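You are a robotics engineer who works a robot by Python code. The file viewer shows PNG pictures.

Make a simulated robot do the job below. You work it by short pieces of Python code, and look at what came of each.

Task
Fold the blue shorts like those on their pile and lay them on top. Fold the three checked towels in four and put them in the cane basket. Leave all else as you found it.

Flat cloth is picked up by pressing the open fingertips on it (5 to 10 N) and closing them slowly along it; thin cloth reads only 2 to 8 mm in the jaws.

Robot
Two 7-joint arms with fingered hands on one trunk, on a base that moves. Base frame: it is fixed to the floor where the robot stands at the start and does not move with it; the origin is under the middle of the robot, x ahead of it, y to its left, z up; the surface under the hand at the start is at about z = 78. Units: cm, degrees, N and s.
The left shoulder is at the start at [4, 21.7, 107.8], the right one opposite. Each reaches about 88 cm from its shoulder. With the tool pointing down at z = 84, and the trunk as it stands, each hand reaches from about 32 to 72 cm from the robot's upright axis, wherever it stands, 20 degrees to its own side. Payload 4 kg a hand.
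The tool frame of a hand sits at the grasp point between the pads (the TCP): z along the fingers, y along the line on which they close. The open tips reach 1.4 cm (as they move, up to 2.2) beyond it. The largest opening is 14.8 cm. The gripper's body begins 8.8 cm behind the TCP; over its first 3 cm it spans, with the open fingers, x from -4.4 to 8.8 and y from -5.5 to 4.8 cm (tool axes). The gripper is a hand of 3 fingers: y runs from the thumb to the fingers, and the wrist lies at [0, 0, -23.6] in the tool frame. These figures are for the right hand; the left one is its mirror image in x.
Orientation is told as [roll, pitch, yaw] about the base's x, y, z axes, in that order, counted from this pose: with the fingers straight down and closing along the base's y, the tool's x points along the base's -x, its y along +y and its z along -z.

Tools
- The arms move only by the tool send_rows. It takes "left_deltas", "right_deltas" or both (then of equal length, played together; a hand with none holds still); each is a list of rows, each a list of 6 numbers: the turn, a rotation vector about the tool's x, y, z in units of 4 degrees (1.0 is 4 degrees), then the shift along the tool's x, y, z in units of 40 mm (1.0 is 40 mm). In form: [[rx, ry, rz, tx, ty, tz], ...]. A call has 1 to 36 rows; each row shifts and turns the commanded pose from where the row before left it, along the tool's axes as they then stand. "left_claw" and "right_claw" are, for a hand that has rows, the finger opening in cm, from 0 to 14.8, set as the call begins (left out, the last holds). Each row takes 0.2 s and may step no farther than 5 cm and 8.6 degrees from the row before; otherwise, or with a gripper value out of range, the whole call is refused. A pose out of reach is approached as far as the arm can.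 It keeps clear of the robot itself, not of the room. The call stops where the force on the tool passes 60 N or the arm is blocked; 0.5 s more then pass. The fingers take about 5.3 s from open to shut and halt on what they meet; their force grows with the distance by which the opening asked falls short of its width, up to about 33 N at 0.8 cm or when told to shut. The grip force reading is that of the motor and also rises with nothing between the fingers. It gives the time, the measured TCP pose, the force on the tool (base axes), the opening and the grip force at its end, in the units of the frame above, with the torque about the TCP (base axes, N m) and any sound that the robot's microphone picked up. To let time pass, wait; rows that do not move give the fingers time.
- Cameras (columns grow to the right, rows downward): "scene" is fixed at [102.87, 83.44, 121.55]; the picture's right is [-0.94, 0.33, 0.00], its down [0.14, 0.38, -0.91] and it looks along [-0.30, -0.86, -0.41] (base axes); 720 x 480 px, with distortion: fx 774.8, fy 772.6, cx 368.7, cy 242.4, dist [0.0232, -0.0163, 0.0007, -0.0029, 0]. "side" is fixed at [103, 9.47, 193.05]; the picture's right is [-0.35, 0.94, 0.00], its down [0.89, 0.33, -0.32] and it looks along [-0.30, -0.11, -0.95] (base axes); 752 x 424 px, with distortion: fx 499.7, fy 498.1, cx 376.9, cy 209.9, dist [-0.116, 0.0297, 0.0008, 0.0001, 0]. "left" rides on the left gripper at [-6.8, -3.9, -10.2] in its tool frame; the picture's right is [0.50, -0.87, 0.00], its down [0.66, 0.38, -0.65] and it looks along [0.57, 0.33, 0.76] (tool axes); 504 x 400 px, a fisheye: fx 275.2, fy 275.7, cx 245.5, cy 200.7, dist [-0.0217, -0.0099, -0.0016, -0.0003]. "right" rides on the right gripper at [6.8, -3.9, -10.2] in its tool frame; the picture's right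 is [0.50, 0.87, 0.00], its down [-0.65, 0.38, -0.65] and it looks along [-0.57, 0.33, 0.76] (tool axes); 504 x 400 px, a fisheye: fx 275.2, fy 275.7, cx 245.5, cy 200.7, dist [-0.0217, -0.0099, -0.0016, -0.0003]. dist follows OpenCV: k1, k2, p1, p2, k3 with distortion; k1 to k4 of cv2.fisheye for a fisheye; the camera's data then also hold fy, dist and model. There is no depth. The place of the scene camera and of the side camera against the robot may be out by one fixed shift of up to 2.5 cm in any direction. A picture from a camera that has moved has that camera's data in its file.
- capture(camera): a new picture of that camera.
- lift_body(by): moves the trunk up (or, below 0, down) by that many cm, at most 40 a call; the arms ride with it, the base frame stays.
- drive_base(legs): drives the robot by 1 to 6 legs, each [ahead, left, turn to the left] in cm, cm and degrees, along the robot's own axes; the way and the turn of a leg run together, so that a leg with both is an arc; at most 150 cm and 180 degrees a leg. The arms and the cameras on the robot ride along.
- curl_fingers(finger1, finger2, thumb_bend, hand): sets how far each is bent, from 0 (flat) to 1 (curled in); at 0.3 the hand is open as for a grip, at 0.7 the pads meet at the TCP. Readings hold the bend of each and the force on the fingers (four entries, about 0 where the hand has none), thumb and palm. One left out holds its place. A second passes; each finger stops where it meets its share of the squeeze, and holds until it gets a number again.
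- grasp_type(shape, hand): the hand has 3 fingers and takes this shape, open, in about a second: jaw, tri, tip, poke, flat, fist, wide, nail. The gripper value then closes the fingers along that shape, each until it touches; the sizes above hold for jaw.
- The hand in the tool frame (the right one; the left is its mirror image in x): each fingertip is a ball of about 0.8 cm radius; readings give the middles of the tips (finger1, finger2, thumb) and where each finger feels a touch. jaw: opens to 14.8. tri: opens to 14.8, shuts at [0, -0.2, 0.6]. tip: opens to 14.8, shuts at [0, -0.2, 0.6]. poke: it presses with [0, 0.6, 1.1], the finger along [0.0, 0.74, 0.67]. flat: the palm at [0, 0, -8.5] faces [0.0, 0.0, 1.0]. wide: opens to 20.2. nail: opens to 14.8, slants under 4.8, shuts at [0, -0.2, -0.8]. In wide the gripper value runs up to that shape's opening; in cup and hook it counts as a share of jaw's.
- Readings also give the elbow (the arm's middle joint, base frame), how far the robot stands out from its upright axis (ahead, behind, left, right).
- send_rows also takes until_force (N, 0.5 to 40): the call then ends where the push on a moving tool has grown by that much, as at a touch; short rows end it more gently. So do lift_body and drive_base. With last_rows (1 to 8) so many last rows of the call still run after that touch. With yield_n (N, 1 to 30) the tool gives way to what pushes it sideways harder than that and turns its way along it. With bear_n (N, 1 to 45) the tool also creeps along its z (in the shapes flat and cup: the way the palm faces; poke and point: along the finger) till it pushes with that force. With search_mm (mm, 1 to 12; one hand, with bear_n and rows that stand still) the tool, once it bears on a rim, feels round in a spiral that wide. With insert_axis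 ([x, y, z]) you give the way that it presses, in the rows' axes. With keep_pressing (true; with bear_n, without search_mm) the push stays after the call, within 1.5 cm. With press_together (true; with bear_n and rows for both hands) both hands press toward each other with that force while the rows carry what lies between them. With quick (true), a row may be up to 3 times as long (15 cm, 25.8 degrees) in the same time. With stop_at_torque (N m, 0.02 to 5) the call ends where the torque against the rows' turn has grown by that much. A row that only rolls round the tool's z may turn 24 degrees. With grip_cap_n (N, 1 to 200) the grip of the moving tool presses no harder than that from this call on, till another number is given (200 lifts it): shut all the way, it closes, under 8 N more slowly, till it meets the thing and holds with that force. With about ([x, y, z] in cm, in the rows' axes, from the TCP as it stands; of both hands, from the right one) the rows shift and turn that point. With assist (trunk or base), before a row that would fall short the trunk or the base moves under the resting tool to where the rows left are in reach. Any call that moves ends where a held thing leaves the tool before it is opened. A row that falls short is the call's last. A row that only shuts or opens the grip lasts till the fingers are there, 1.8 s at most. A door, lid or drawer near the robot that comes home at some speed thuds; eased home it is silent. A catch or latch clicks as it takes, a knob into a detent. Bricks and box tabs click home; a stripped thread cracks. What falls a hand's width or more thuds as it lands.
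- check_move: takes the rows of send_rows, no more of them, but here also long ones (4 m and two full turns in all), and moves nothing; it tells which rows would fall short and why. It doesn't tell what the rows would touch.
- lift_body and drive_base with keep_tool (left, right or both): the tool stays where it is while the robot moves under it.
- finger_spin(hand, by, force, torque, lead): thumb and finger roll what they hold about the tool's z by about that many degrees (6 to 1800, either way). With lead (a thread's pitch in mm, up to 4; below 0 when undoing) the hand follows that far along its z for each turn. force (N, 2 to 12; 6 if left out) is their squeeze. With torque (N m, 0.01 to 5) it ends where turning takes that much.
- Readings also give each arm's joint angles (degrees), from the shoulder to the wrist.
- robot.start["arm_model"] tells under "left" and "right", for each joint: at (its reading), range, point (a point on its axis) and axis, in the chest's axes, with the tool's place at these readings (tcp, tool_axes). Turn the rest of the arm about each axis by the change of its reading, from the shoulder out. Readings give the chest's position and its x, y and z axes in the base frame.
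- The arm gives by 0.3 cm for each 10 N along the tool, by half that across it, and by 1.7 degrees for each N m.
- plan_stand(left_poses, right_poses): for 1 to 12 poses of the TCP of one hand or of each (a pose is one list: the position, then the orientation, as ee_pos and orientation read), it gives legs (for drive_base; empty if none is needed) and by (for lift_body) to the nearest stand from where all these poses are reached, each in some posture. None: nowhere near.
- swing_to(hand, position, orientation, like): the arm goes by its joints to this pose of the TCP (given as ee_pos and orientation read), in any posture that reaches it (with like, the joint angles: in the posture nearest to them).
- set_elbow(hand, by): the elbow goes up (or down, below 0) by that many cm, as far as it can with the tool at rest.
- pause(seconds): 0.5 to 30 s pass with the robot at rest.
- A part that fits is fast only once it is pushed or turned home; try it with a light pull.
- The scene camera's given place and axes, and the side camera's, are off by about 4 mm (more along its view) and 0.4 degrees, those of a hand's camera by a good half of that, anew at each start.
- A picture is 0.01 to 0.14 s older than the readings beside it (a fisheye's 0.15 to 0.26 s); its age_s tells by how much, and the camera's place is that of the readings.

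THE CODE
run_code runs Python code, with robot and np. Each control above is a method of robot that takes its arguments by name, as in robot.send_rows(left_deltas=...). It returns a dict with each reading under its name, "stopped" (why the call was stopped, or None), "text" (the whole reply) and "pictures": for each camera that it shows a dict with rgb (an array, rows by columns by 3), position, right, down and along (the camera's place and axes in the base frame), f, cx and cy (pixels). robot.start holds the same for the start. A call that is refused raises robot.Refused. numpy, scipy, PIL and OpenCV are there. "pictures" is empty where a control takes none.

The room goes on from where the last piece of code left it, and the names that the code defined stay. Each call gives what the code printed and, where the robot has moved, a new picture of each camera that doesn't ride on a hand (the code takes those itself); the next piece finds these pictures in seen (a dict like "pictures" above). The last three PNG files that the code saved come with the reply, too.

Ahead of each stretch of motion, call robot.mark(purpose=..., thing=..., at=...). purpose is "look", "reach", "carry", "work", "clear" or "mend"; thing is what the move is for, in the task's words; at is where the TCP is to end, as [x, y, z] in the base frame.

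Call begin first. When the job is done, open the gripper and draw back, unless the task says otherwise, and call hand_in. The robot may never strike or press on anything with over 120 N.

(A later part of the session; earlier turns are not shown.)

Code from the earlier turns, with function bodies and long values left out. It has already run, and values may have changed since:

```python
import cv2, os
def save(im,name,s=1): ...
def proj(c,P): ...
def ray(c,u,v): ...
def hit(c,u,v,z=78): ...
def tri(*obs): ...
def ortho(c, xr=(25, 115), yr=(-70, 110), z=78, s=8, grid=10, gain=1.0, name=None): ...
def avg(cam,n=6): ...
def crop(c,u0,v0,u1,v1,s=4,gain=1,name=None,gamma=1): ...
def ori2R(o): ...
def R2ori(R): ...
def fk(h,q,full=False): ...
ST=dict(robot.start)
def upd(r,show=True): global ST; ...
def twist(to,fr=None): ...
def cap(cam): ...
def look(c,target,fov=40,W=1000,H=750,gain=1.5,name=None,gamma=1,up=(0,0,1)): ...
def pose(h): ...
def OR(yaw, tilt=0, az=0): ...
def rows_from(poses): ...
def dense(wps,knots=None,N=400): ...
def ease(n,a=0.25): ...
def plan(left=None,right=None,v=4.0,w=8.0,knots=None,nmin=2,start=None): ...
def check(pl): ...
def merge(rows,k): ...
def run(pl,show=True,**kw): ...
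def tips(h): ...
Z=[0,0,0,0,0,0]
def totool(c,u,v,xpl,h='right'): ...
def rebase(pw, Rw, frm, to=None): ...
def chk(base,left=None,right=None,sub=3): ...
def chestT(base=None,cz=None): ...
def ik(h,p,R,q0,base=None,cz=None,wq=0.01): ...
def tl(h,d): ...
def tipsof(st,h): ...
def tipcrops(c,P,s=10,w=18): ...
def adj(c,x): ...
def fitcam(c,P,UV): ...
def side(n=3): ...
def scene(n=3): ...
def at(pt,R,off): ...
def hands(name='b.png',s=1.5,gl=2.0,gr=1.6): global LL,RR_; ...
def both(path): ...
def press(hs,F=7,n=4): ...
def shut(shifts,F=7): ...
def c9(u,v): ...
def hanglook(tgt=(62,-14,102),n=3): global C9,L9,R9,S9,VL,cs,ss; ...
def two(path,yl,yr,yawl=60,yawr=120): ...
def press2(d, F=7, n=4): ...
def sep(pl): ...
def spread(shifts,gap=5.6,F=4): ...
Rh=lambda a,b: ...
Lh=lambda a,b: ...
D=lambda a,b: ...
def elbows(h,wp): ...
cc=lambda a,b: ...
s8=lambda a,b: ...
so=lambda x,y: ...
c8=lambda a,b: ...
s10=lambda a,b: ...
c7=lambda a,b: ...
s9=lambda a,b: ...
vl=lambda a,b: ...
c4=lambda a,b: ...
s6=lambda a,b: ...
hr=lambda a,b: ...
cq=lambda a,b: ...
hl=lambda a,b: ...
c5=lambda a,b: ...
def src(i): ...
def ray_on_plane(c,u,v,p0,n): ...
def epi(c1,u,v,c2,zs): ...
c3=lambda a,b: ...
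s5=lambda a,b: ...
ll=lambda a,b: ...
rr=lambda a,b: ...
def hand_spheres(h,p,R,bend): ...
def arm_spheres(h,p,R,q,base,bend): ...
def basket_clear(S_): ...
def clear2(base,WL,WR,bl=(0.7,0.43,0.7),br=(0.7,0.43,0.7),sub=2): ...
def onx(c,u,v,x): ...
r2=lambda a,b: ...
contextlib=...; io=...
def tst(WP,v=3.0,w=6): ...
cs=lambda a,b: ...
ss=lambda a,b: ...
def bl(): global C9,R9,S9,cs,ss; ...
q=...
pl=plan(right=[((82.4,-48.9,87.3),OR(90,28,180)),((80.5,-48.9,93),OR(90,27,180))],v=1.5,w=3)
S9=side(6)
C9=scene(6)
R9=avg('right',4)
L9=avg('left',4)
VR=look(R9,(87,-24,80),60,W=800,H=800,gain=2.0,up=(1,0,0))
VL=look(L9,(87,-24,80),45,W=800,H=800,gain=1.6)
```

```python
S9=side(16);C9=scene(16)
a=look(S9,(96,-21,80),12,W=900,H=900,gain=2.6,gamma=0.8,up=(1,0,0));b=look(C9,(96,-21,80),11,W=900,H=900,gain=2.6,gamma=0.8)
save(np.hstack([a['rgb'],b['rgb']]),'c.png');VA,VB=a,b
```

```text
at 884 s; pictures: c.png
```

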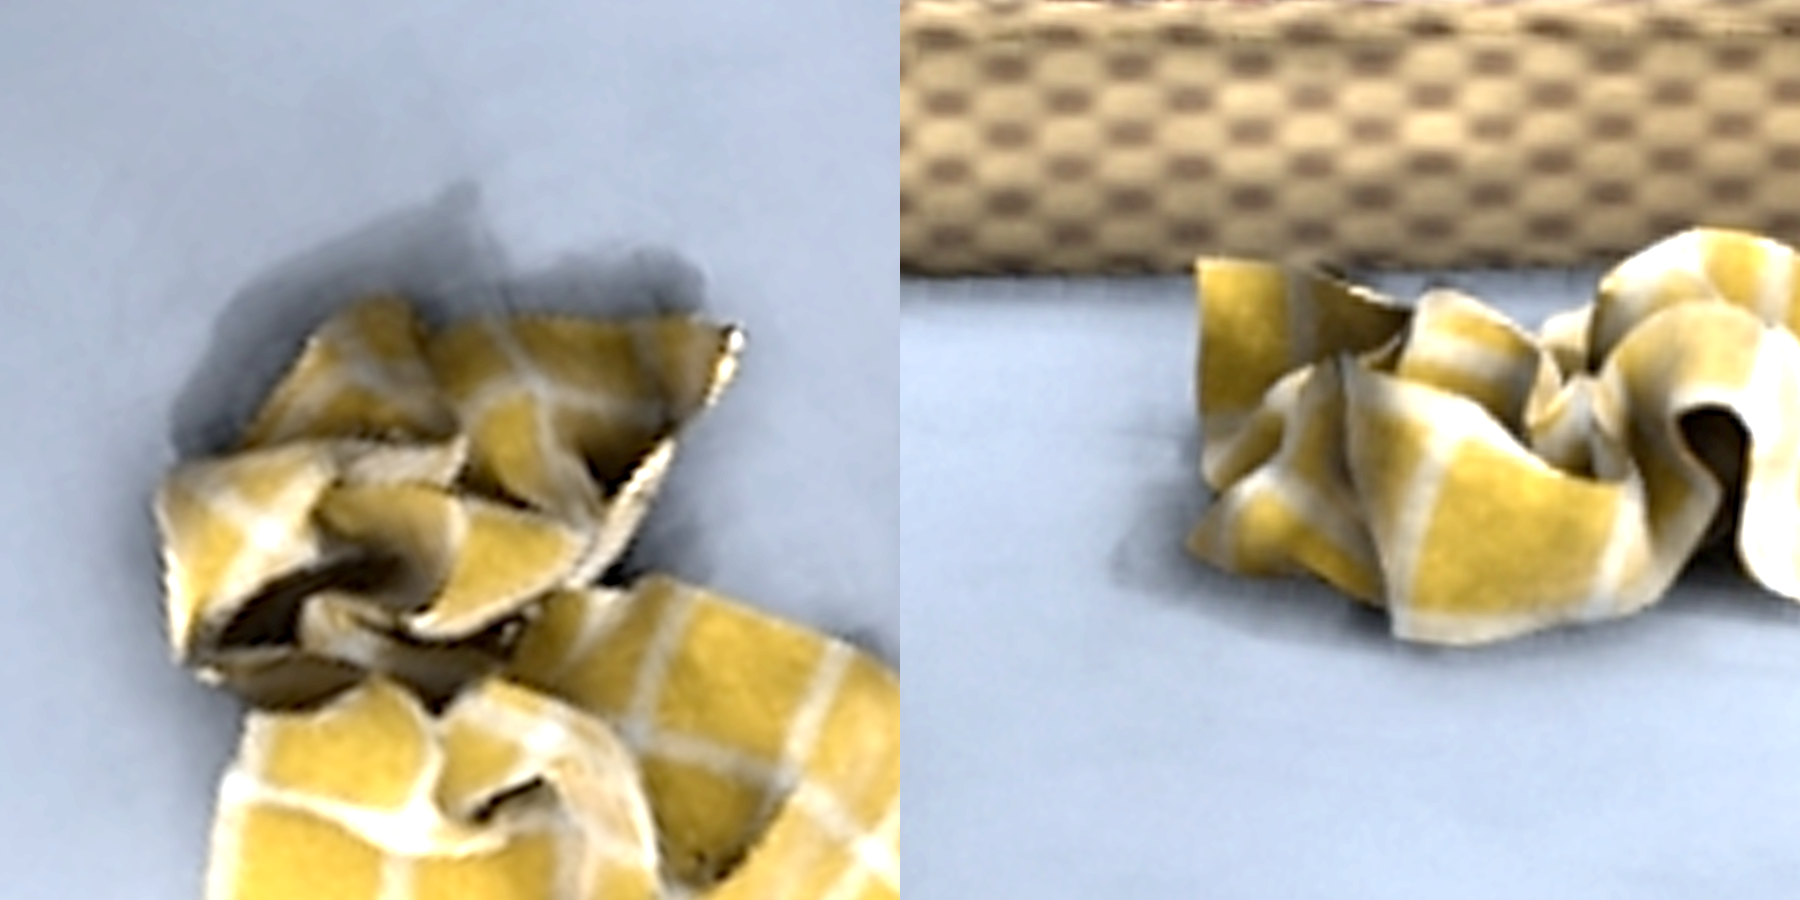

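```python
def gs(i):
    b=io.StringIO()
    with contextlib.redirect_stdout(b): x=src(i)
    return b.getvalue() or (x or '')
for i in range(1,270):
    try: s=gs(i)
    except Exception: continue
    if 'keep_pressing' in s or ('.76' in s and 'curl' in s): print('#',i,[l[:170] for l in s.splitlines() if 'mark' in l or 'curl' in l or 'bear_n' in l])
A=lambda a,b:(VA,a,b);Bv=lambda a,b:(VB,a-900,b)
print('Y3',tri(A(738,328),Bv(1197,260)))
print('top stripe',tri(A(708,400),Bv(1300,265)))
print('top 3',tri(A(668,450),Bv(1375,297)))
print('foot',tri(A(500,320),Bv(1215,485)), 'stripe on short edge',tri(A(640,322),Bv(1202,410)))
print('pleat top',tri(A(465,440),Bv(1342,358)))
```

```text
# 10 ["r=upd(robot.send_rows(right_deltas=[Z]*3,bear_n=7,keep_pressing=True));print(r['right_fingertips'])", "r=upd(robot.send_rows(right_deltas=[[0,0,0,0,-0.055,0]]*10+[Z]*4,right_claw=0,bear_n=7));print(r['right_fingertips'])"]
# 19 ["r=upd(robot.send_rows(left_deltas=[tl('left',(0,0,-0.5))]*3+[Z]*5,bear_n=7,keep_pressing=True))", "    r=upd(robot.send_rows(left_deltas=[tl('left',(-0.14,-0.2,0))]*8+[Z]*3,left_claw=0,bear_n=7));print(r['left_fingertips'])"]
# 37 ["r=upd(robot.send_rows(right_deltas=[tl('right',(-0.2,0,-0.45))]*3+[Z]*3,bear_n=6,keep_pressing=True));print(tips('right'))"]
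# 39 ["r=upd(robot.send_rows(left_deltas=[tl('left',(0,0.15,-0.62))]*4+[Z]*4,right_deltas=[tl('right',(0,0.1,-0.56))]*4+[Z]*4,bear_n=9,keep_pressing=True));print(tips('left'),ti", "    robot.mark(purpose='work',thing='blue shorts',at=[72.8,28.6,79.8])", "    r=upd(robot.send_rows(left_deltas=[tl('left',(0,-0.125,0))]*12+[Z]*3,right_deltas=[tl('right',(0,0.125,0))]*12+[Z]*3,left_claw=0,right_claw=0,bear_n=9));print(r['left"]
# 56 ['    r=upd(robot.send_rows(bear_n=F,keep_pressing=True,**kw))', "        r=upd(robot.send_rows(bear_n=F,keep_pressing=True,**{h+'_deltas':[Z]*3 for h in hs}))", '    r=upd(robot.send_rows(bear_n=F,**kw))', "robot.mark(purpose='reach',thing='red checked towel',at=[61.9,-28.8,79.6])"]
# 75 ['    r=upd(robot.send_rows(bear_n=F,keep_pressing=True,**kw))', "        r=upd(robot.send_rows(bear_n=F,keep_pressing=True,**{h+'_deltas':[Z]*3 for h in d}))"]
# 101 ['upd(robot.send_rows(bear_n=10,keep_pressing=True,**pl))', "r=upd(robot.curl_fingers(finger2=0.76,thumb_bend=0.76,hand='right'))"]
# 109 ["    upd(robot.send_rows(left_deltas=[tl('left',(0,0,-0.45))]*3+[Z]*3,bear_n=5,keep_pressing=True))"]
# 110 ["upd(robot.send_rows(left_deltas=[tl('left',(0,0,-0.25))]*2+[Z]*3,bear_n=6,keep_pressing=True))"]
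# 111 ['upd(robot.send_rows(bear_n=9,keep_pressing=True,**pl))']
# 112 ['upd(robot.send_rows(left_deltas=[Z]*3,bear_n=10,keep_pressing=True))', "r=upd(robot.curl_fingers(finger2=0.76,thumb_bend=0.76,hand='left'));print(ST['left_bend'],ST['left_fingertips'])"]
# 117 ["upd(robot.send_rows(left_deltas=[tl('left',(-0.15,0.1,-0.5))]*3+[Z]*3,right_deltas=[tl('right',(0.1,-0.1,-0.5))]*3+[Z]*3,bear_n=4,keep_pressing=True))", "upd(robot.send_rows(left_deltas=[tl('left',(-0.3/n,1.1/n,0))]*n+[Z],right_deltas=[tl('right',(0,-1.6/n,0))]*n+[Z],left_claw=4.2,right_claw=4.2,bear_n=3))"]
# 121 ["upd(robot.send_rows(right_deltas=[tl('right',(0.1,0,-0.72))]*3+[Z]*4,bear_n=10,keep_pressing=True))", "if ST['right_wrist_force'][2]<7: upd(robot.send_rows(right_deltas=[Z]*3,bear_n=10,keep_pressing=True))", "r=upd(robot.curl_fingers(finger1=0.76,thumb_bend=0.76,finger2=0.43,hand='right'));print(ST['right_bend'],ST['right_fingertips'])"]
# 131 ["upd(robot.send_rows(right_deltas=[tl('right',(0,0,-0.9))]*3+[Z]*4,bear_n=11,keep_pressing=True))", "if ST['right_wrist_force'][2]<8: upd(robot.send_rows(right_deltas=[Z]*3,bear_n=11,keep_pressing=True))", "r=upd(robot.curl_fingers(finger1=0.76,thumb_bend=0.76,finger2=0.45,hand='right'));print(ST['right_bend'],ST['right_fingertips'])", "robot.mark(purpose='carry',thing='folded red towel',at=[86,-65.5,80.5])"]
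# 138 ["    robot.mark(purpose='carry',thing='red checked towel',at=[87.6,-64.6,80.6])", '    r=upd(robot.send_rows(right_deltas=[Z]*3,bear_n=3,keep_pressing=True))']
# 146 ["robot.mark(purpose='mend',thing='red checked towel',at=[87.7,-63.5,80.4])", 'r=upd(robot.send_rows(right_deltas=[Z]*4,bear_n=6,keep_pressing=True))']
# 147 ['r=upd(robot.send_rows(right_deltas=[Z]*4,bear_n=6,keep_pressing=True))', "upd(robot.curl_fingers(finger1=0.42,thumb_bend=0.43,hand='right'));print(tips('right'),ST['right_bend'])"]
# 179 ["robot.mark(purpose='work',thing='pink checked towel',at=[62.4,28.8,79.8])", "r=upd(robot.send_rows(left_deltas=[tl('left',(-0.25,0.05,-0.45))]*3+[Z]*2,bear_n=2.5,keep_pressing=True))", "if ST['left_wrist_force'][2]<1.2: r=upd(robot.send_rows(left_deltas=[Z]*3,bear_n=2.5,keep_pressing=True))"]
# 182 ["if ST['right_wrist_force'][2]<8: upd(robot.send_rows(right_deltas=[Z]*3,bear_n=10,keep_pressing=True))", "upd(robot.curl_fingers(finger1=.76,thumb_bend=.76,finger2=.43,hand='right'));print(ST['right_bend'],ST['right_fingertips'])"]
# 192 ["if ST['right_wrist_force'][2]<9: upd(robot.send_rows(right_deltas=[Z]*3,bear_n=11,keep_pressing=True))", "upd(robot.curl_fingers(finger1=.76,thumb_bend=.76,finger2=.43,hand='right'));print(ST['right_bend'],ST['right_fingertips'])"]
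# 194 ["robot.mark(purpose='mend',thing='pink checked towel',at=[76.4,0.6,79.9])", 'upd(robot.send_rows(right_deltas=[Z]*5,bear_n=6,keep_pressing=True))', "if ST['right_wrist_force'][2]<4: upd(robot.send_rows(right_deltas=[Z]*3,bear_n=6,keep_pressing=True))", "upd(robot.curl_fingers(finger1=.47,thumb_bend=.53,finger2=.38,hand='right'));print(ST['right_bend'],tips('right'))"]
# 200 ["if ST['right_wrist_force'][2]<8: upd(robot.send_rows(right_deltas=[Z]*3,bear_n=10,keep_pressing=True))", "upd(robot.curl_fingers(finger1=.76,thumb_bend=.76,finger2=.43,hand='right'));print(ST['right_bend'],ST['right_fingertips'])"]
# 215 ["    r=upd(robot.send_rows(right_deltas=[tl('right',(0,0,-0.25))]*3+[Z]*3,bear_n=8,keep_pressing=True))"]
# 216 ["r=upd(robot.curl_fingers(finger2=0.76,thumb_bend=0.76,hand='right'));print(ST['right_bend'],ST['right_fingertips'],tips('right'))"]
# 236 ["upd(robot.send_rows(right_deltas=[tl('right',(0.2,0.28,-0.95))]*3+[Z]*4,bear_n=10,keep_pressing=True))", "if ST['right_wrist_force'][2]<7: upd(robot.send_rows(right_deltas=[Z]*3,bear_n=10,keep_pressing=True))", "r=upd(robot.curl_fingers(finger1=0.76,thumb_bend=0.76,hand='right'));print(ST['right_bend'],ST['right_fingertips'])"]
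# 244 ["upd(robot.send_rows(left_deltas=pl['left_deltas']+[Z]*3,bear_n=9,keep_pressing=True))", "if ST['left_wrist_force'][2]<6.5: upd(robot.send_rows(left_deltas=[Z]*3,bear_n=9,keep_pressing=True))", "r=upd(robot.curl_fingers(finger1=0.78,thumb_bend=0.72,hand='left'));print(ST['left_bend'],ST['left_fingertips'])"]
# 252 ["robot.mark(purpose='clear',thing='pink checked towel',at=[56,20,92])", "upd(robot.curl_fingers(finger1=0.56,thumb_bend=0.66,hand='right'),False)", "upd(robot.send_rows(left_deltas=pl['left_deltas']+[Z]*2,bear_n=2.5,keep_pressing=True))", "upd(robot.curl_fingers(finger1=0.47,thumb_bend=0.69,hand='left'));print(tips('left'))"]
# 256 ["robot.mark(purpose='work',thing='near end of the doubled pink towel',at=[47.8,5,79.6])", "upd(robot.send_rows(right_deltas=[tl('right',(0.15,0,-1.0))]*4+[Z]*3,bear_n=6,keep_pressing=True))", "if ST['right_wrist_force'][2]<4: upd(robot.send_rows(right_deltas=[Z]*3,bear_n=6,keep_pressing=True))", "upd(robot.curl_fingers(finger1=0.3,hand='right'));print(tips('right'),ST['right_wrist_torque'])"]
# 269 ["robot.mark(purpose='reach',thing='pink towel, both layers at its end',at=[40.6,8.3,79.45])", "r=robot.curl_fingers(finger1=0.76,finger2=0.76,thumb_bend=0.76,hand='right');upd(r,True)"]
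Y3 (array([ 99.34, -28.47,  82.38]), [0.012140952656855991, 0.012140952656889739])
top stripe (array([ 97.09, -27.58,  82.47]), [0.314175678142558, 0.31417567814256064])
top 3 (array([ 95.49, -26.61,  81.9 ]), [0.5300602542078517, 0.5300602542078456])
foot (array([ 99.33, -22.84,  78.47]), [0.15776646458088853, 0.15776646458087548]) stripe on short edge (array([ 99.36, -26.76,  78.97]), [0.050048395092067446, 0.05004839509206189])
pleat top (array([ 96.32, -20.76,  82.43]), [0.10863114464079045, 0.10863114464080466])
at 884 s; pictures: none, as the robot has not moved
```

```python
for i in list(range(213,219))+list(range(222,234)): print('#####',i);print(gs(i)[:1500])
```

```text
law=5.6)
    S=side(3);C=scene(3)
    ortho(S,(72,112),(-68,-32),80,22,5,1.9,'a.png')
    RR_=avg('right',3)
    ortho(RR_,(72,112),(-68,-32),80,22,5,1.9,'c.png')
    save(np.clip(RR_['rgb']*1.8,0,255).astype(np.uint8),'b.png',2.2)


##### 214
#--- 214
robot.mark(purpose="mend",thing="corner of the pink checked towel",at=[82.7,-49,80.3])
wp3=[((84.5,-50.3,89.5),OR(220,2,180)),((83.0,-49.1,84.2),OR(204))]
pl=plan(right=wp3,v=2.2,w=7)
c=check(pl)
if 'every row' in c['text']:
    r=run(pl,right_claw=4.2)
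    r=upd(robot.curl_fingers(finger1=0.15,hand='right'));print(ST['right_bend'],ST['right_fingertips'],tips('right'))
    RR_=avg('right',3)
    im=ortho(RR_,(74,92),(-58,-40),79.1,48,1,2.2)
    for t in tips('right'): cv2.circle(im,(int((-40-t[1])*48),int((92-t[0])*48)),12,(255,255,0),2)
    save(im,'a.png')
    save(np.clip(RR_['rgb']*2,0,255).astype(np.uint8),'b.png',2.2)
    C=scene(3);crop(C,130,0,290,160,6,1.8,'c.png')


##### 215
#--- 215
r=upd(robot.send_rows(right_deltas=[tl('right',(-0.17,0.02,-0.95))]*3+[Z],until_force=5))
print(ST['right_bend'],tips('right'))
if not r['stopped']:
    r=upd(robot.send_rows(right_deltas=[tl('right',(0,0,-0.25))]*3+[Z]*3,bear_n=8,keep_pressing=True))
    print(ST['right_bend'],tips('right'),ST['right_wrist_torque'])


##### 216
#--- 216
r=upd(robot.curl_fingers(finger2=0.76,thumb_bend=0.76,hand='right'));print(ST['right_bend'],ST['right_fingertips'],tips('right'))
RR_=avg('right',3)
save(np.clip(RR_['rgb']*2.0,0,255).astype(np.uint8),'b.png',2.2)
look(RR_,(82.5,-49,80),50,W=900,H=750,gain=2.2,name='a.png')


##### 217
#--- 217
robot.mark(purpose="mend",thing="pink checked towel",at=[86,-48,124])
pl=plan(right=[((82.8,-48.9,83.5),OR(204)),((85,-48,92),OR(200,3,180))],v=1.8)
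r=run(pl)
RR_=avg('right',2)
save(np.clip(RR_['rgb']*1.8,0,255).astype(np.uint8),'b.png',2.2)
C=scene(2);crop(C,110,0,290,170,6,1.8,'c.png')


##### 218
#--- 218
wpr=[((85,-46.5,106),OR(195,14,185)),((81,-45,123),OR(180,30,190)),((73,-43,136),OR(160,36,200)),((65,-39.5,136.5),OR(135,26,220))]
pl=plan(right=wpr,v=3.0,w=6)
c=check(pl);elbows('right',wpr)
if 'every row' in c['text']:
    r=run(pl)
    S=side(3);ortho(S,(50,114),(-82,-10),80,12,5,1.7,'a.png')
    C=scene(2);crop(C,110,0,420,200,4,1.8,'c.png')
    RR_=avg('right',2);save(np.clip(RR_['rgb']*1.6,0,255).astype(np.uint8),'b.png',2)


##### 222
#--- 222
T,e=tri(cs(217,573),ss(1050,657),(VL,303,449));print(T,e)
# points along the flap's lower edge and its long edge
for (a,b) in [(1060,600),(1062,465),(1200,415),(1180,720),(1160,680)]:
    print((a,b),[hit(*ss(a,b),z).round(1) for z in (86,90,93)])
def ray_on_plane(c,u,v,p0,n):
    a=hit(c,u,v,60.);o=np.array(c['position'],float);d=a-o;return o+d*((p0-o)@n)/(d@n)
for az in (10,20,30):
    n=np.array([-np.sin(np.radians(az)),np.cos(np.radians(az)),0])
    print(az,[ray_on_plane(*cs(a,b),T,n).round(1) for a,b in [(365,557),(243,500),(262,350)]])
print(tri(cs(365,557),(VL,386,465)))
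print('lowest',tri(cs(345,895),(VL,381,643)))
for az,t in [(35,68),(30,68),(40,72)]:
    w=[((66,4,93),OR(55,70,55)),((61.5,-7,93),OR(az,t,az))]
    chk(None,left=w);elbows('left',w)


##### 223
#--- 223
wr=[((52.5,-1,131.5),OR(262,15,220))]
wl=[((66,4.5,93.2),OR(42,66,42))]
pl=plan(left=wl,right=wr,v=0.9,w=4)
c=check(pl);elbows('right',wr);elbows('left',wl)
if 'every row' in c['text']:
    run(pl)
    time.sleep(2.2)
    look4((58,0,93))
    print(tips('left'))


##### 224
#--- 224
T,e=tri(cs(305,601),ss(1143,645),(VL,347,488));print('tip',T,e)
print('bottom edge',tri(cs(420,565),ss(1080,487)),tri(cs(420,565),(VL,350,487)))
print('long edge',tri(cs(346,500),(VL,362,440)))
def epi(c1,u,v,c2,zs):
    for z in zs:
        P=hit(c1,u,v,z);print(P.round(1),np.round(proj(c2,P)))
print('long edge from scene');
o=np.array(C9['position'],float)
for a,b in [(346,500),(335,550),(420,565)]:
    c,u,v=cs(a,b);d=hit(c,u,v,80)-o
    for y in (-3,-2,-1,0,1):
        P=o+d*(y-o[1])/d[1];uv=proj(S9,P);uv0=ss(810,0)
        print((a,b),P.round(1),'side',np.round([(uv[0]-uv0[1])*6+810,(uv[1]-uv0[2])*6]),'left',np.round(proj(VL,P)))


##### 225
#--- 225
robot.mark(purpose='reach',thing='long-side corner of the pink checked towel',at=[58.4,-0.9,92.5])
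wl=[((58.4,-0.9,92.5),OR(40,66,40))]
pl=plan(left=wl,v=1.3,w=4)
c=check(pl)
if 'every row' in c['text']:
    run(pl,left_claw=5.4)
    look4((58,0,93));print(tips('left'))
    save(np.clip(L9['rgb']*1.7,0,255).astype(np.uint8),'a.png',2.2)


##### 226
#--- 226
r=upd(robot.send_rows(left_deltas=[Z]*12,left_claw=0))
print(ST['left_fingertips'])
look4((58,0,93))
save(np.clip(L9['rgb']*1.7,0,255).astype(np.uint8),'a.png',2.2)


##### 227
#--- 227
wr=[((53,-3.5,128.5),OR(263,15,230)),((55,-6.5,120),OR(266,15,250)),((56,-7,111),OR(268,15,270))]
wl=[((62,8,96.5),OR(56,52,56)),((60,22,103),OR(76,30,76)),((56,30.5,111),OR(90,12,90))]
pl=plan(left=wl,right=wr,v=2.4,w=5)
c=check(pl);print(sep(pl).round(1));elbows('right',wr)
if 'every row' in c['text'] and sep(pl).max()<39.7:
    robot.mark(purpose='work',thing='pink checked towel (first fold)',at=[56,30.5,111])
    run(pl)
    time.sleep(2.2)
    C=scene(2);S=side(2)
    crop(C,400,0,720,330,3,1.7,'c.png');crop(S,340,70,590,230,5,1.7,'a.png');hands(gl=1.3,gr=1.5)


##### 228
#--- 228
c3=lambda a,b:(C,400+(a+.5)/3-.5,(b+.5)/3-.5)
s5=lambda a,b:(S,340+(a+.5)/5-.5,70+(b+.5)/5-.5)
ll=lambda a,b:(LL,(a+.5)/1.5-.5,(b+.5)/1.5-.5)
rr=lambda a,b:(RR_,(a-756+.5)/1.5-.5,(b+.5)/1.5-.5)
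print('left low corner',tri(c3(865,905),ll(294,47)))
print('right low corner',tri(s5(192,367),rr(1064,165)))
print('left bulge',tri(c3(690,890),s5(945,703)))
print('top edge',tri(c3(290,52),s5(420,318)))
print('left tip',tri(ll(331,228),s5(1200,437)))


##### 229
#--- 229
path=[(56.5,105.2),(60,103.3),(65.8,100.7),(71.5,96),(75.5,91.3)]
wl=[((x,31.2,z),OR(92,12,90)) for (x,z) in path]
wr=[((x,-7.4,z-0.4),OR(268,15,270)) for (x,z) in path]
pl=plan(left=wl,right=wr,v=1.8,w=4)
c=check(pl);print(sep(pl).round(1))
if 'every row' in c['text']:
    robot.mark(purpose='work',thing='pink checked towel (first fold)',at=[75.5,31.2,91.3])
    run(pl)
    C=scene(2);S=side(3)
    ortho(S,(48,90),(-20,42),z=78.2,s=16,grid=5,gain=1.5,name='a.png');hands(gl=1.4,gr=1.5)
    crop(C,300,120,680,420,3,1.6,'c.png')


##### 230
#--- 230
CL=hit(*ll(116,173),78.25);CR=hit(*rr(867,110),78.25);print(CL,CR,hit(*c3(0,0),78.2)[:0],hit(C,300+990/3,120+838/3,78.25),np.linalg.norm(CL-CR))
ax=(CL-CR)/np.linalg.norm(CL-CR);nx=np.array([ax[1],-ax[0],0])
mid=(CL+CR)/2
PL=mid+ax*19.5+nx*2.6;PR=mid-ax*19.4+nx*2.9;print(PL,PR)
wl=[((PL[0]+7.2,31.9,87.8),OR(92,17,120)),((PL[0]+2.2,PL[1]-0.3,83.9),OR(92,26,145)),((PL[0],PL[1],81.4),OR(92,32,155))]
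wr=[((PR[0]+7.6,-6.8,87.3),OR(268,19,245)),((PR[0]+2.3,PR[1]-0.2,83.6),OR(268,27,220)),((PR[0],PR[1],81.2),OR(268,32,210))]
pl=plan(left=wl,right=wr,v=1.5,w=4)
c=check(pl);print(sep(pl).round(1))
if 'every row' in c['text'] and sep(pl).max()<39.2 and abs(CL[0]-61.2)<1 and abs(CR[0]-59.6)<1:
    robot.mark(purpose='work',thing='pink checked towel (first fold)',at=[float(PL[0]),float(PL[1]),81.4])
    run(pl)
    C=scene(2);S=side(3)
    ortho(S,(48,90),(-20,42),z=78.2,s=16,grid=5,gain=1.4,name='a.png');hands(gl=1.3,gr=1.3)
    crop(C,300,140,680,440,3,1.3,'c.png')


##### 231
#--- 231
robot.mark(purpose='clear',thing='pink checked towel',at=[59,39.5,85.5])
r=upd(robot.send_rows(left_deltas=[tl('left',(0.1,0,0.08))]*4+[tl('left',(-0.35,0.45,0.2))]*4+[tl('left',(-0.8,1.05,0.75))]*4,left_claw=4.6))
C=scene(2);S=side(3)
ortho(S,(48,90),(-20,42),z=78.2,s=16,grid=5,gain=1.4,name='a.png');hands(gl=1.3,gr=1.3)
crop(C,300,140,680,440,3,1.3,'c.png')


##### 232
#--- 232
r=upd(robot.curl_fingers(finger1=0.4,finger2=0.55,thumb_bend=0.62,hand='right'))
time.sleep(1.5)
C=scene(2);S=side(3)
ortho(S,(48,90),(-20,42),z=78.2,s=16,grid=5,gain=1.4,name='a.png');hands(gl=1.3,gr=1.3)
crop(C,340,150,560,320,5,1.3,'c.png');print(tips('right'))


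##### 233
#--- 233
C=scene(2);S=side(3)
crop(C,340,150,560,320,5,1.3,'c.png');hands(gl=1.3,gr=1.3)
at 884 s; pictures: none, as the robot has not moved
```

```python
def chk2(base,left=None,right=None,sub=2):
    b=io.StringIO()
    with contextlib.redirect_stdout(b): r=chk(base,left=left,right=right,sub=sub)
    print(base,r['text'].splitlines()[0][:260]);return r
for base in [(14,-5,0),(14,0,-10),(14,5,-20)]:
    y0=0
    prof=[(0,111),(0,105.2),(9.3,100.7),(19,91.3),(13,87.5),(6.5,81.5)]
    WL=[((86.5,y0+dy,z),OR(150,t,az)) for (dy,z),t,az in zip(prof,[38,36,32,30,32,36],[165,165,170,180,185,190])]
    WR=[((48,y0+dy,z),OR(10,t,az)) for (dy,z),t,az in zip(prof,[15,15,20,25,22,20],[250]*6)]
    chk2(base,left=WL,right=WR)
    clear2(base,WL,WR,bl=(.7,.7,.7),br=(.7,.15,.7),sub=1)
```

```text
(14, -5, 0) every row is in reach
[ 86.5   0.  111. ] [ 48.   0. 111.] sep 38.5 arms 7.2 basket L 43.2 R 31.8 err 0.00 0.00 elbowR y -25.3
[ 86.5   0.  105.2] [ 48.    0.  105.2] sep 38.5 arms 8.8 basket L 40.2 R 27.5 err 0.00 0.00 elbowR y -25.6
[ 86.5   9.3 100.7] [ 48.    9.3 100.7] sep 38.5 arms 8.1 basket L 46.5 R 28.4 err 0.00 0.00 elbowR y -18.7
[86.5 19.  91.3] [48.  19.  91.3] sep 38.5 arms 8.1 basket L 52.3 R 29.9 err 0.00 0.00 elbowR y -14.3
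[86.5 13.  87.5] [48.  13.  87.5] sep 38.5 arms 10.0 basket L 45.5 R 25.3 err 0.00 0.00 elbowR y -19.5
[86.5  6.5 81.5] [48.   6.5 81.5] sep 38.5 arms 11.0 basket L 37.6 R 21.5 err 0.00 0.00 elbowR y -26.4
(14, 0, -10) every row is in reach
[ 86.5   0.  111. ] [ 48.   0. 111.] sep 38.5 arms 9.4 basket L 43.2 R 33.6 err 0.00 0.00 elbowR y -26.2
[ 86.5   0.  105.2] [ 48.    0.  105.2] sep 38.5 arms 11.0 basket L 40.2 R 29.6 err 0.00 0.00 elbowR y -26.5
[ 86.5   9.3 100.7] [ 48.    9.3 100.7] sep 38.5 arms 10.8 basket L 46.5 R 29.9 err 0.00 0.00 elbowR y -19.0
[86.5 19.  91.3] [48.  19.  91.3] sep 38.5 arms 10.6 basket L 52.3 R 31.5 err 0.00 0.00 elbowR y -14.2
[86.5 13.  87.5] [48.  13.  87.5] sep 38.5 arms 12.0 basket L 45.5 R 27.7 err 0.00 0.00 elbowR y -19.7
[86.5  6.5 81.5] [48.   6.5 81.5] sep 38.5 arms 12.6 basket L 37.6 R 25.5 err 0.00 0.00 elbowR y -26.5
(14, 5, -20) every row is in reach
[ 86.5   0.  111. ] [ 48.   0. 111.] sep 38.5 arms 11.3 basket L 43.2 R 37.2 err 0.00 0.00 elbowR y -27.0
[ 86.5   0.  105.2] [ 48.    0.  105.2] sep 38.5 arms 12.7 basket L 40.2 R 33.4 err 0.00 0.00 elbowR y -27.5
[ 86.5   9.3 100.7] [ 48.    9.3 100.7] sep 38.5 arms 12.6 basket L 46.5 R 32.4 err 0.00 0.00 elbowR y -20.0
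[86.5 19.  91.3] [48.  19.  91.3] sep 38.5 arms 12.6 basket L 52.3 R 34.0 err 0.00 0.00 elbowR y -13.7
[86.5 13.  87.5] [48.  13.  87.5] sep 38.5 arms 13.8 basket L 45.5 R 31.2 err 0.00 0.00 elbowR y -19.2
[86.5  6.5 81.5] [48.   6.5 81.5] sep 38.5 arms 13.9 basket L 37.6 R 30.7 err 0.00 0.00 elbowR y -25.6
at 884 s; pictures: scene, side
```

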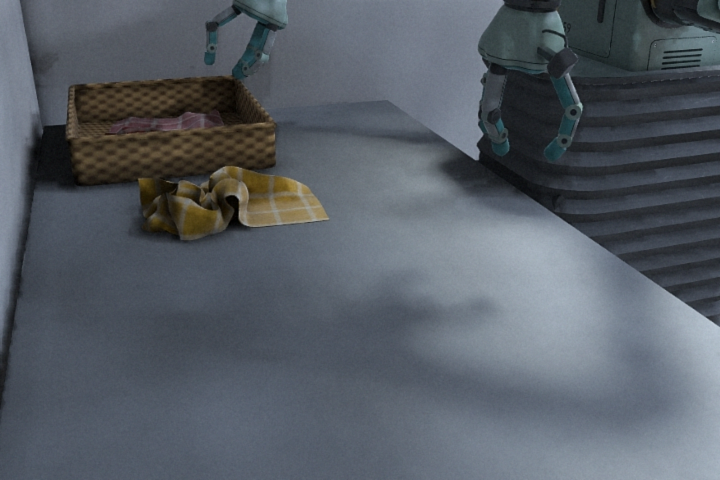

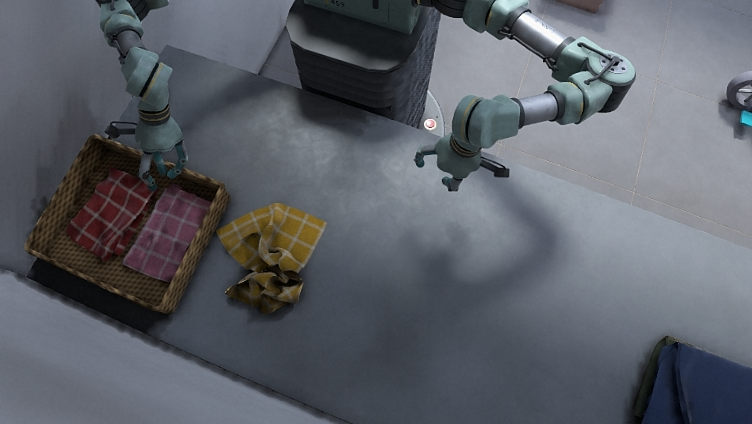

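```python
for t,az in [(36,162),(38,165),(40,168),(42,172)]:
    print(t,az,end=' ');chk2(None,left=[((85,-15,97),OR(135,25,az)),((97.3,-27.5,88),OR(145,t,az)),((97.3,-27.5,80.4),OR(145,t,az))])
for t in (0,3,6):
    print(t,end=' ');chk2(None,right=[((84,-38,92),OR(65,8,180)),((85.5,-32.7,85),OR(60,t,180)),((85.5,-32.7,79.3),OR(60,t,180))])
R=OR(145,38,165);p=np.array((97.3,-27.5,81.4))
for c,r_ in hand_spheres('left',p,R,(.585,.585,.585)): print(c.round(1),r_)
```

```text
36 162 None every row is in reach
38 165 None every row is in reach
40 168 None every row is in reach
42 172 None every row is in reach
0 None every row is in reach
3 None every row is in reach
6 None every row is in reach
[ 91.1 -25.8  89.7] 5.6
[ 89.3 -25.3  92. ] 5.2
[ 87.2 -24.8  94.8] 4.0
[ 85.4 -24.3  97.2] 4.6
[ 83.3 -23.7 100. ] 6.3
[ 88.2 -18.2  86.6] 2.2
[ 95.3 -27.5  79.1] 0.95
[ 92.4 -27.   80.1] 0.95
[ 89.9 -26.6  81.5] 0.95
[ 89.1 -26.2  83.8] 0.95
[ 98.5 -30.2  82.1] 0.95
[ 97.5 -31.3  84.8] 0.95
[ 96.3 -31.9  87.3] 0.95
[ 94.6 -30.8  88.9] 0.95
[ 99.2 -25.1  81.6] 0.95
[ 98.5 -23.2  84. ] 0.95
[ 97.5 -21.8  86.3] 0.95
[ 95.7 -22.1  88. ] 0.95
at 884 s; pictures: scene, side
```

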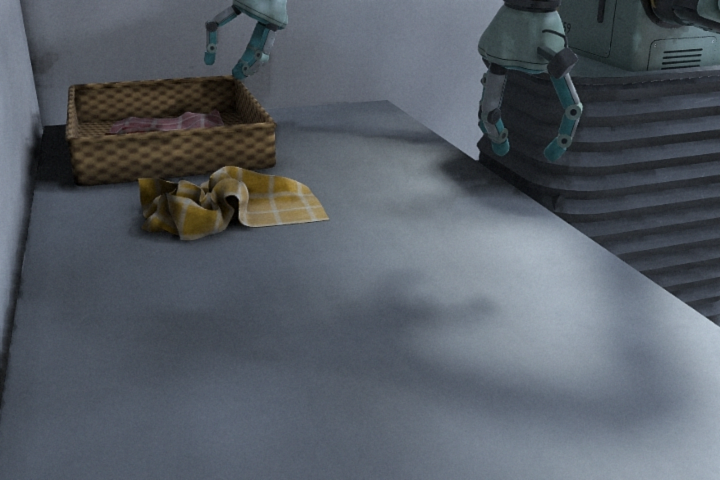

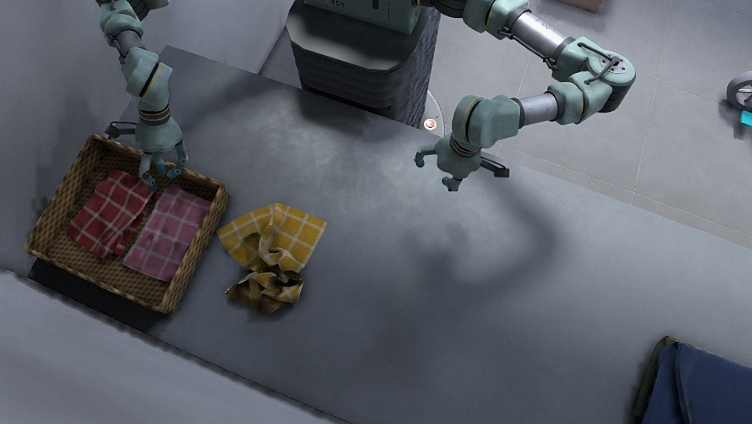

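```python
best=None
for t in (30,32,34,36):
    r=chk2(None,left=[((85,-15,97),OR(145,25,160)),((97.1,-27.6,88),OR(160,t,160)),((97.1,-27.6,80.3),OR(160,t,160))])
    if 'every row' in r['text'] and best is None: best=t
TY=best+1;print(TY)
WL=[((80,-11,96),OR(140,22,160)),((93,-24.5,91.5),OR(157,TY,160)),((96.6,-27.4,87),OR(160,TY,160))]
pl=plan(left=WL,v=3.5,w=6)
pr=pose('right');clear2(tuple(ST['robot x, y, heading']),[pose('left')]+WL,[pr]*4,bl=(.58,.58,.58),sub=1)
if 'every row' in check(pl)['text']:
    robot.mark(purpose='reach',thing='standing corner of the yellow checked towel',at=[97.1,-27.6,80.5])
    run(pl,left_claw=4.4)
    L9=avg('left',3);C9=scene(3);S9=side(2)
    VL=look(L9,(97,-27,81),60,W=900,H=900,gain=2.0,name='a.png')
    VB=look(C9,(96,-25,83),11,W=900,H=900,gain=2.6,gamma=0.8,name='c.png')
    print(tips('left'))
```

```text
None left hand would fall short: row 4, 5, 6 (row 4: the arm is stretched; short by 1.9 cm and 2.0 degrees; no clear posture reaches the last pose from here; it does with the base 10.0 cm ahead and 0.0 to the left; it does with the tool turned by [-10.0, -28.0, 0.0
None left hand would fall short: row 4, 5, 6 (row 4: the arm is stretched; short by 0.6 cm and 1.0 degrees; no clear posture reaches the last pose from here; it does with the base 10.0 cm ahead and 0.0 to the left; it does with the tool turned by [-10.0, -28.0, 0.0
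None left hand would fall short: row 6 (row 6: the arm is stretched; short by 1.2 cm and 0.0 degrees; the last pose is in reach with the trunk moved by -5.0 cm; with assist the robot looks for a place from which the rows are in reach)
None every row is in reach
37
[60.5  9.  95. ] [ 80.5 -48.9  93. ] sep 61.3 arms 47.3 basket L 45.3 R 3.8 err 0.00 0.00 elbowR y -69.4
[ 80. -11.  96.] [ 80.5 -48.9  93. ] sep 38.0 arms 26.2 basket L 24.6 R 3.8 err 0.00 0.00 elbowR y -69.4
[ 93.  -24.5  91.5] [ 80.5 -48.9  93. ] sep 27.5 arms 17.5 basket L 11.4 R 3.8 err 0.00 0.00 elbowR y -69.4
[ 96.6 -27.4  87. ] [ 80.5 -48.9  93. ] sep 27.5 arms 15.8 basket L 7.1 R 3.8 err 0.00 0.00 elbowR y -69.4
20 rows: every row is in reach
left fingertips at the last pose, as now bent (base frame): [[92.9, -28.6, 83.9], [99.7, -31.6, 89.5], [97.3, -26.5, 86.5]]
t 888.5 stopped: None base [19.95, -23.35, -0.3] chest z 109.26
  left [96.75, -27.57, 86.95] [0.2, 36.8, 160.0] F [2.0, 1.5, -1.4] gap 4.36 grip 0.1 ff [0.0, 0.0, 0.1, 0.0, 0.1, 0.0] q [83.3, -2.5, -78.1, 39.9, -137.4, 68.5, 96.7]
  right [80.41, -48.99, 93.0] [-27.3, -0.3, 90.0] F [0.7, -0.1, 0.6] gap 3.71 grip 0.0 ff [0.0, 0.0, 0.0, 0.0, 0.0, 0.1] q [87.6, 46.8, -77.1, 102.2, -143.4, 102.4, 22.1]
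[[ 94.73 -28.37  84.98]
 [ 98.49 -29.82  88.03]
 [ 98.1  -24.88  86.42]]
at 889 s; pictures: scene, side, a.png, c.png
```

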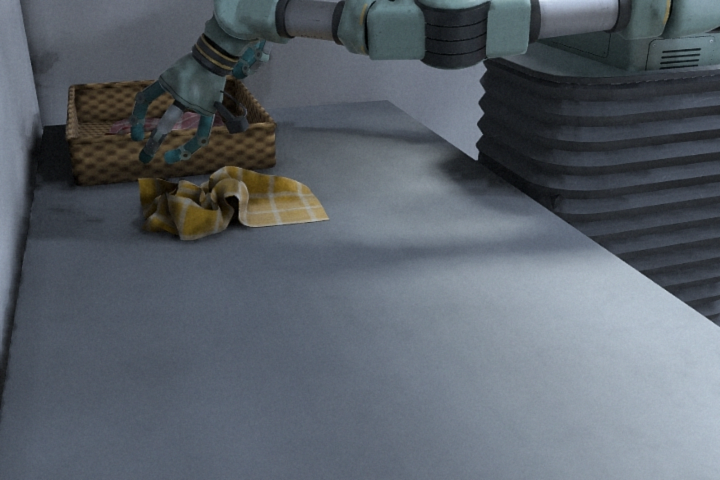

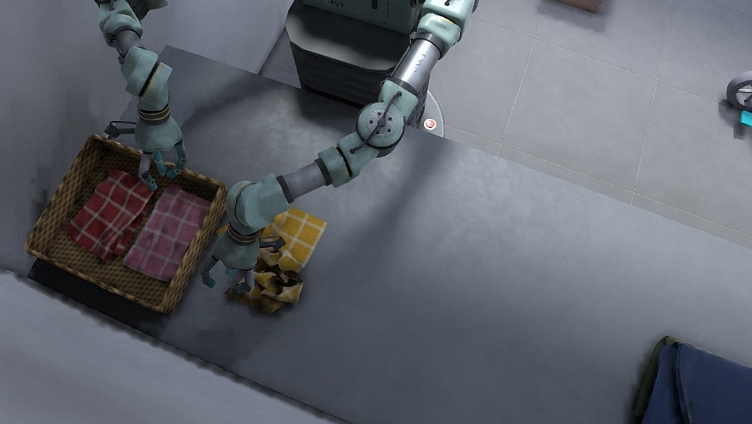

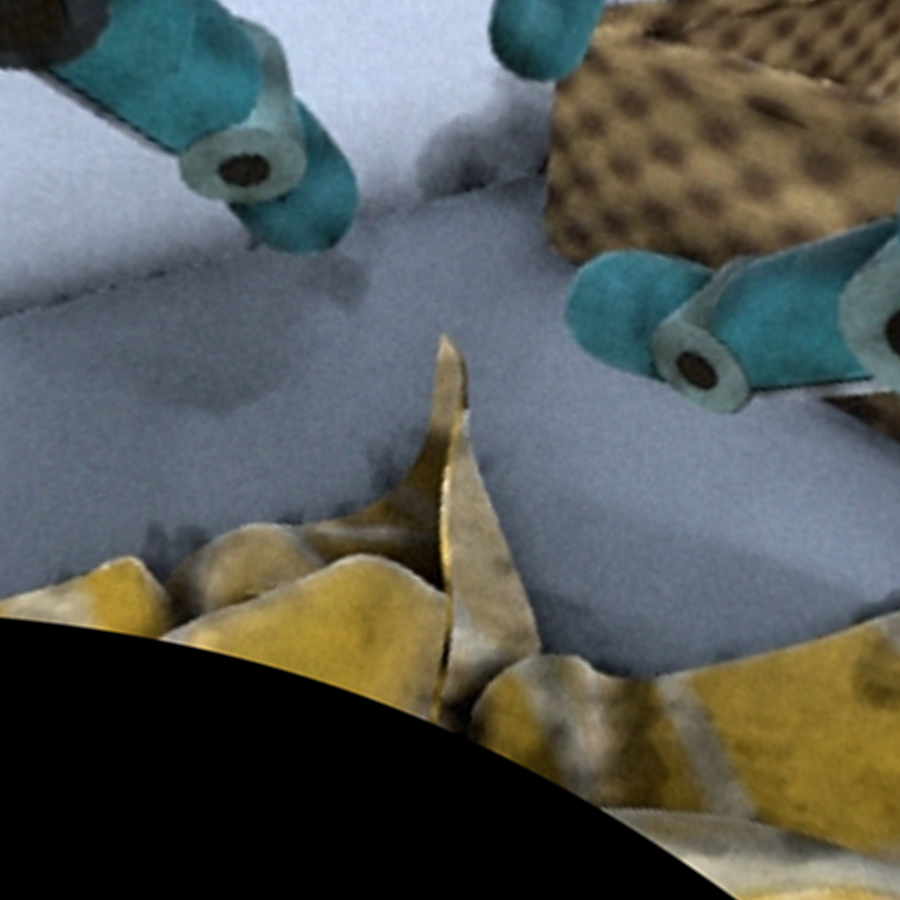

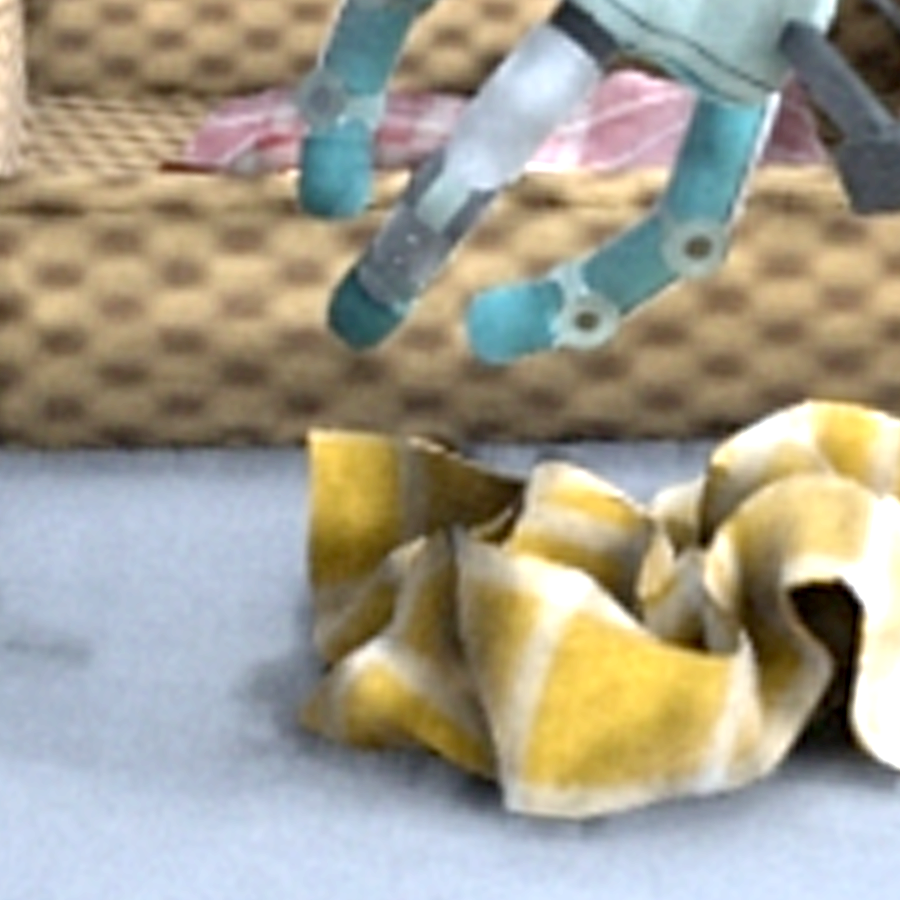

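```python
print('corner',tri((VL,445,337),(VB,308,430)))
print('stripe',tri((VL,464,413),(VB,415,437)))
print('hem',tri((VL,446,500),(VB,500,475)))
print('hump',tri((VL,560,657),(VB,690,480)))
print('ridge',tri((VL,265,525),(VB,440,535)))
print('foot -y side',hit(VL,500,640,78.3),hit(VL,475,490,78.3),hit(VL,538,650,78.3))
print('tips in scene',[np.round(proj(VB,t)) for t in tips('left')],'in left',[np.round(proj(VL,t)) for t in tips('left')])
im=VL['rgb'].copy();p0,R0=pose('left')
for tgt in [(97.0,-27.6,81.3)]:
    for dz,col in((2.5,(255,255,0)),(0,(255,0,0))):
        for t in tips('left'):
            q=t-p0+np.array(tgt)+[0,0,dz];uv=proj(VL,q);rad=VL['f']*0.8/np.linalg.norm(q-VL['position']);cv2.circle(im,tuple(int(x) for x in uv),int(rad),col,2)
save(im,'a.png')
```

```text
corner (array([ 99.26, -28.51,  82.23]), [0.20189360599860479, 0.2018936059985995])
stripe (array([ 96.61, -27.02,  82.46]), [0.2387351597962639, 0.23873515979624105])
hem (array([ 94.76, -25.28,  82.24]), [0.021782274374904625, 0.021782274374890467])
hump (array([ 90.61, -24.15,  82.72]), [0.5393351489620718, 0.5393351489620657])
ridge (array([ 96.46, -22.78,  81.67]), [0.0919490706913153, 0.09194907069132122])
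foot -y side [ 94.29 -26.25  78.3 ] [ 98.06 -28.52  78.3 ] [ 93.67 -26.7   78.3 ]
tips in scene [array([491., 331.]), array([338., 201.]), array([364., 320.])] in left [array([604., 298.]), array([531.,  31.]), array([297., 193.])]
at 889 s; pictures: a.png
```

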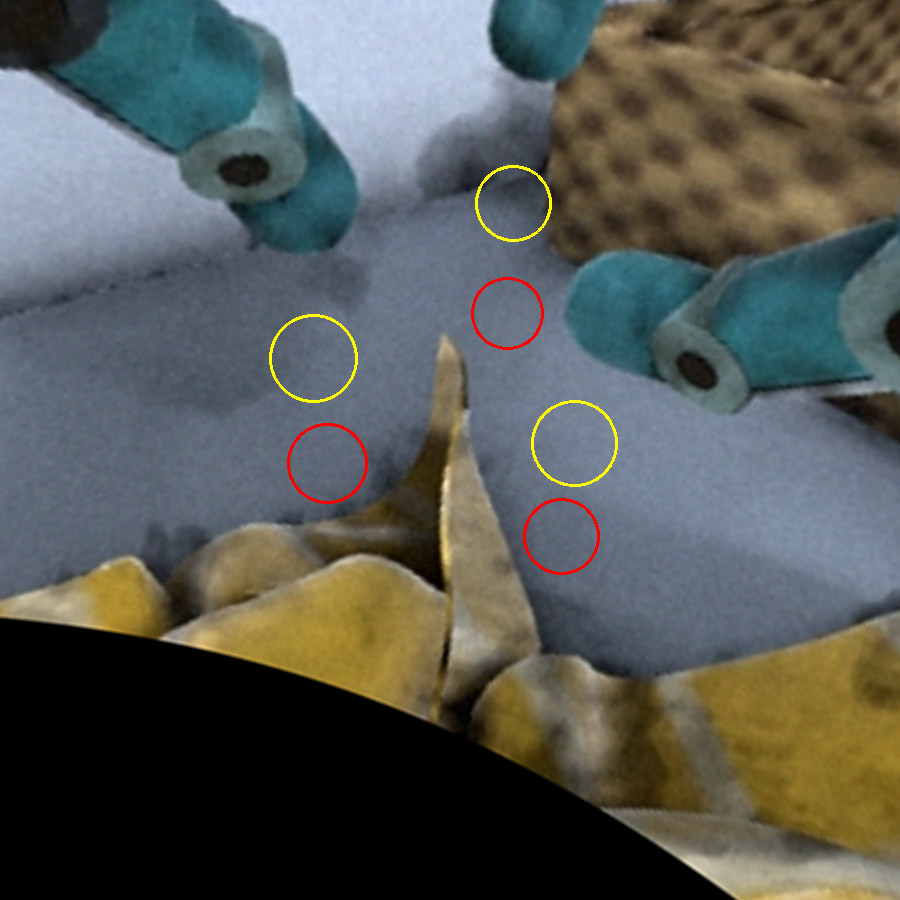

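```python
pl=plan(left=[((96.75,-27.4,81.4),OR(160,TY,160))],v=1.5,w=4)
assert 'every row' in check(pl)['text']
r=run(pl,show=False)
L9=avg('left',1);look(L9,(97,-27,81),60,W=700,H=700,gain=2.0,name='b.png')
print(tips('left'),ST['left_wrist_force'])
r=upd(robot.send_rows(left_deltas=[Z]*2+[tl('left',(0,0.05,-0.15))]*4+[Z]*5,left_claw=0))
L9=avg('left',3);C9=scene(3)
VL=look(L9,(97,-27,81),60,W=900,H=900,gain=2.0,name='a.png')
VB=look(C9,(96,-25,83),11,W=900,H=900,gain=2.6,gamma=0.8,name='c.png')
print(tips('left'))
```

```text
5 rows: every row is in reach
left fingertips at the last pose, as now bent (base frame): [[94.6, -28.0, 79.4], [98.4, -29.4, 82.5], [98.0, -24.5, 81.0]]
[[ 94.6  -28.01  79.48]
 [ 98.32 -29.48  82.55]
 [ 97.95 -24.53  80.97]] [2.2, 1.3, -1.6]
t 895.1 stopped: None base [19.95, -23.35, -0.3] chest z 109.26
  left [96.62, -27.0, 80.89] [-0.5, 37.1, 159.6] F [2.1, 0.9, 0.1] gap 0.0 grip 32.7 ff [0.0, 0.0, 0.0, 0.0, 0.0, 0.0] q [77.6, -2.7, -78.6, 38.3, -139.4, 62.0, 98.8]
  right [80.41, -49.01, 92.98] [-27.2, -0.3, 90.0] F [0.7, -0.2, 0.2] gap 3.71 grip 0.2 ff [0.0, 0.0, 0.1, 0.0, 0.0, 0.0] q [87.6, 46.8, -77.1, 102.2, -143.4, 102.3, 22.0]
[[ 96.44 -27.72  80.  ]
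 [ 97.18 -27.83  80.65]
 [ 97.25 -26.47  80.39]]
at 896 s; pictures: scene, side, b.png, a.png, c.png
```

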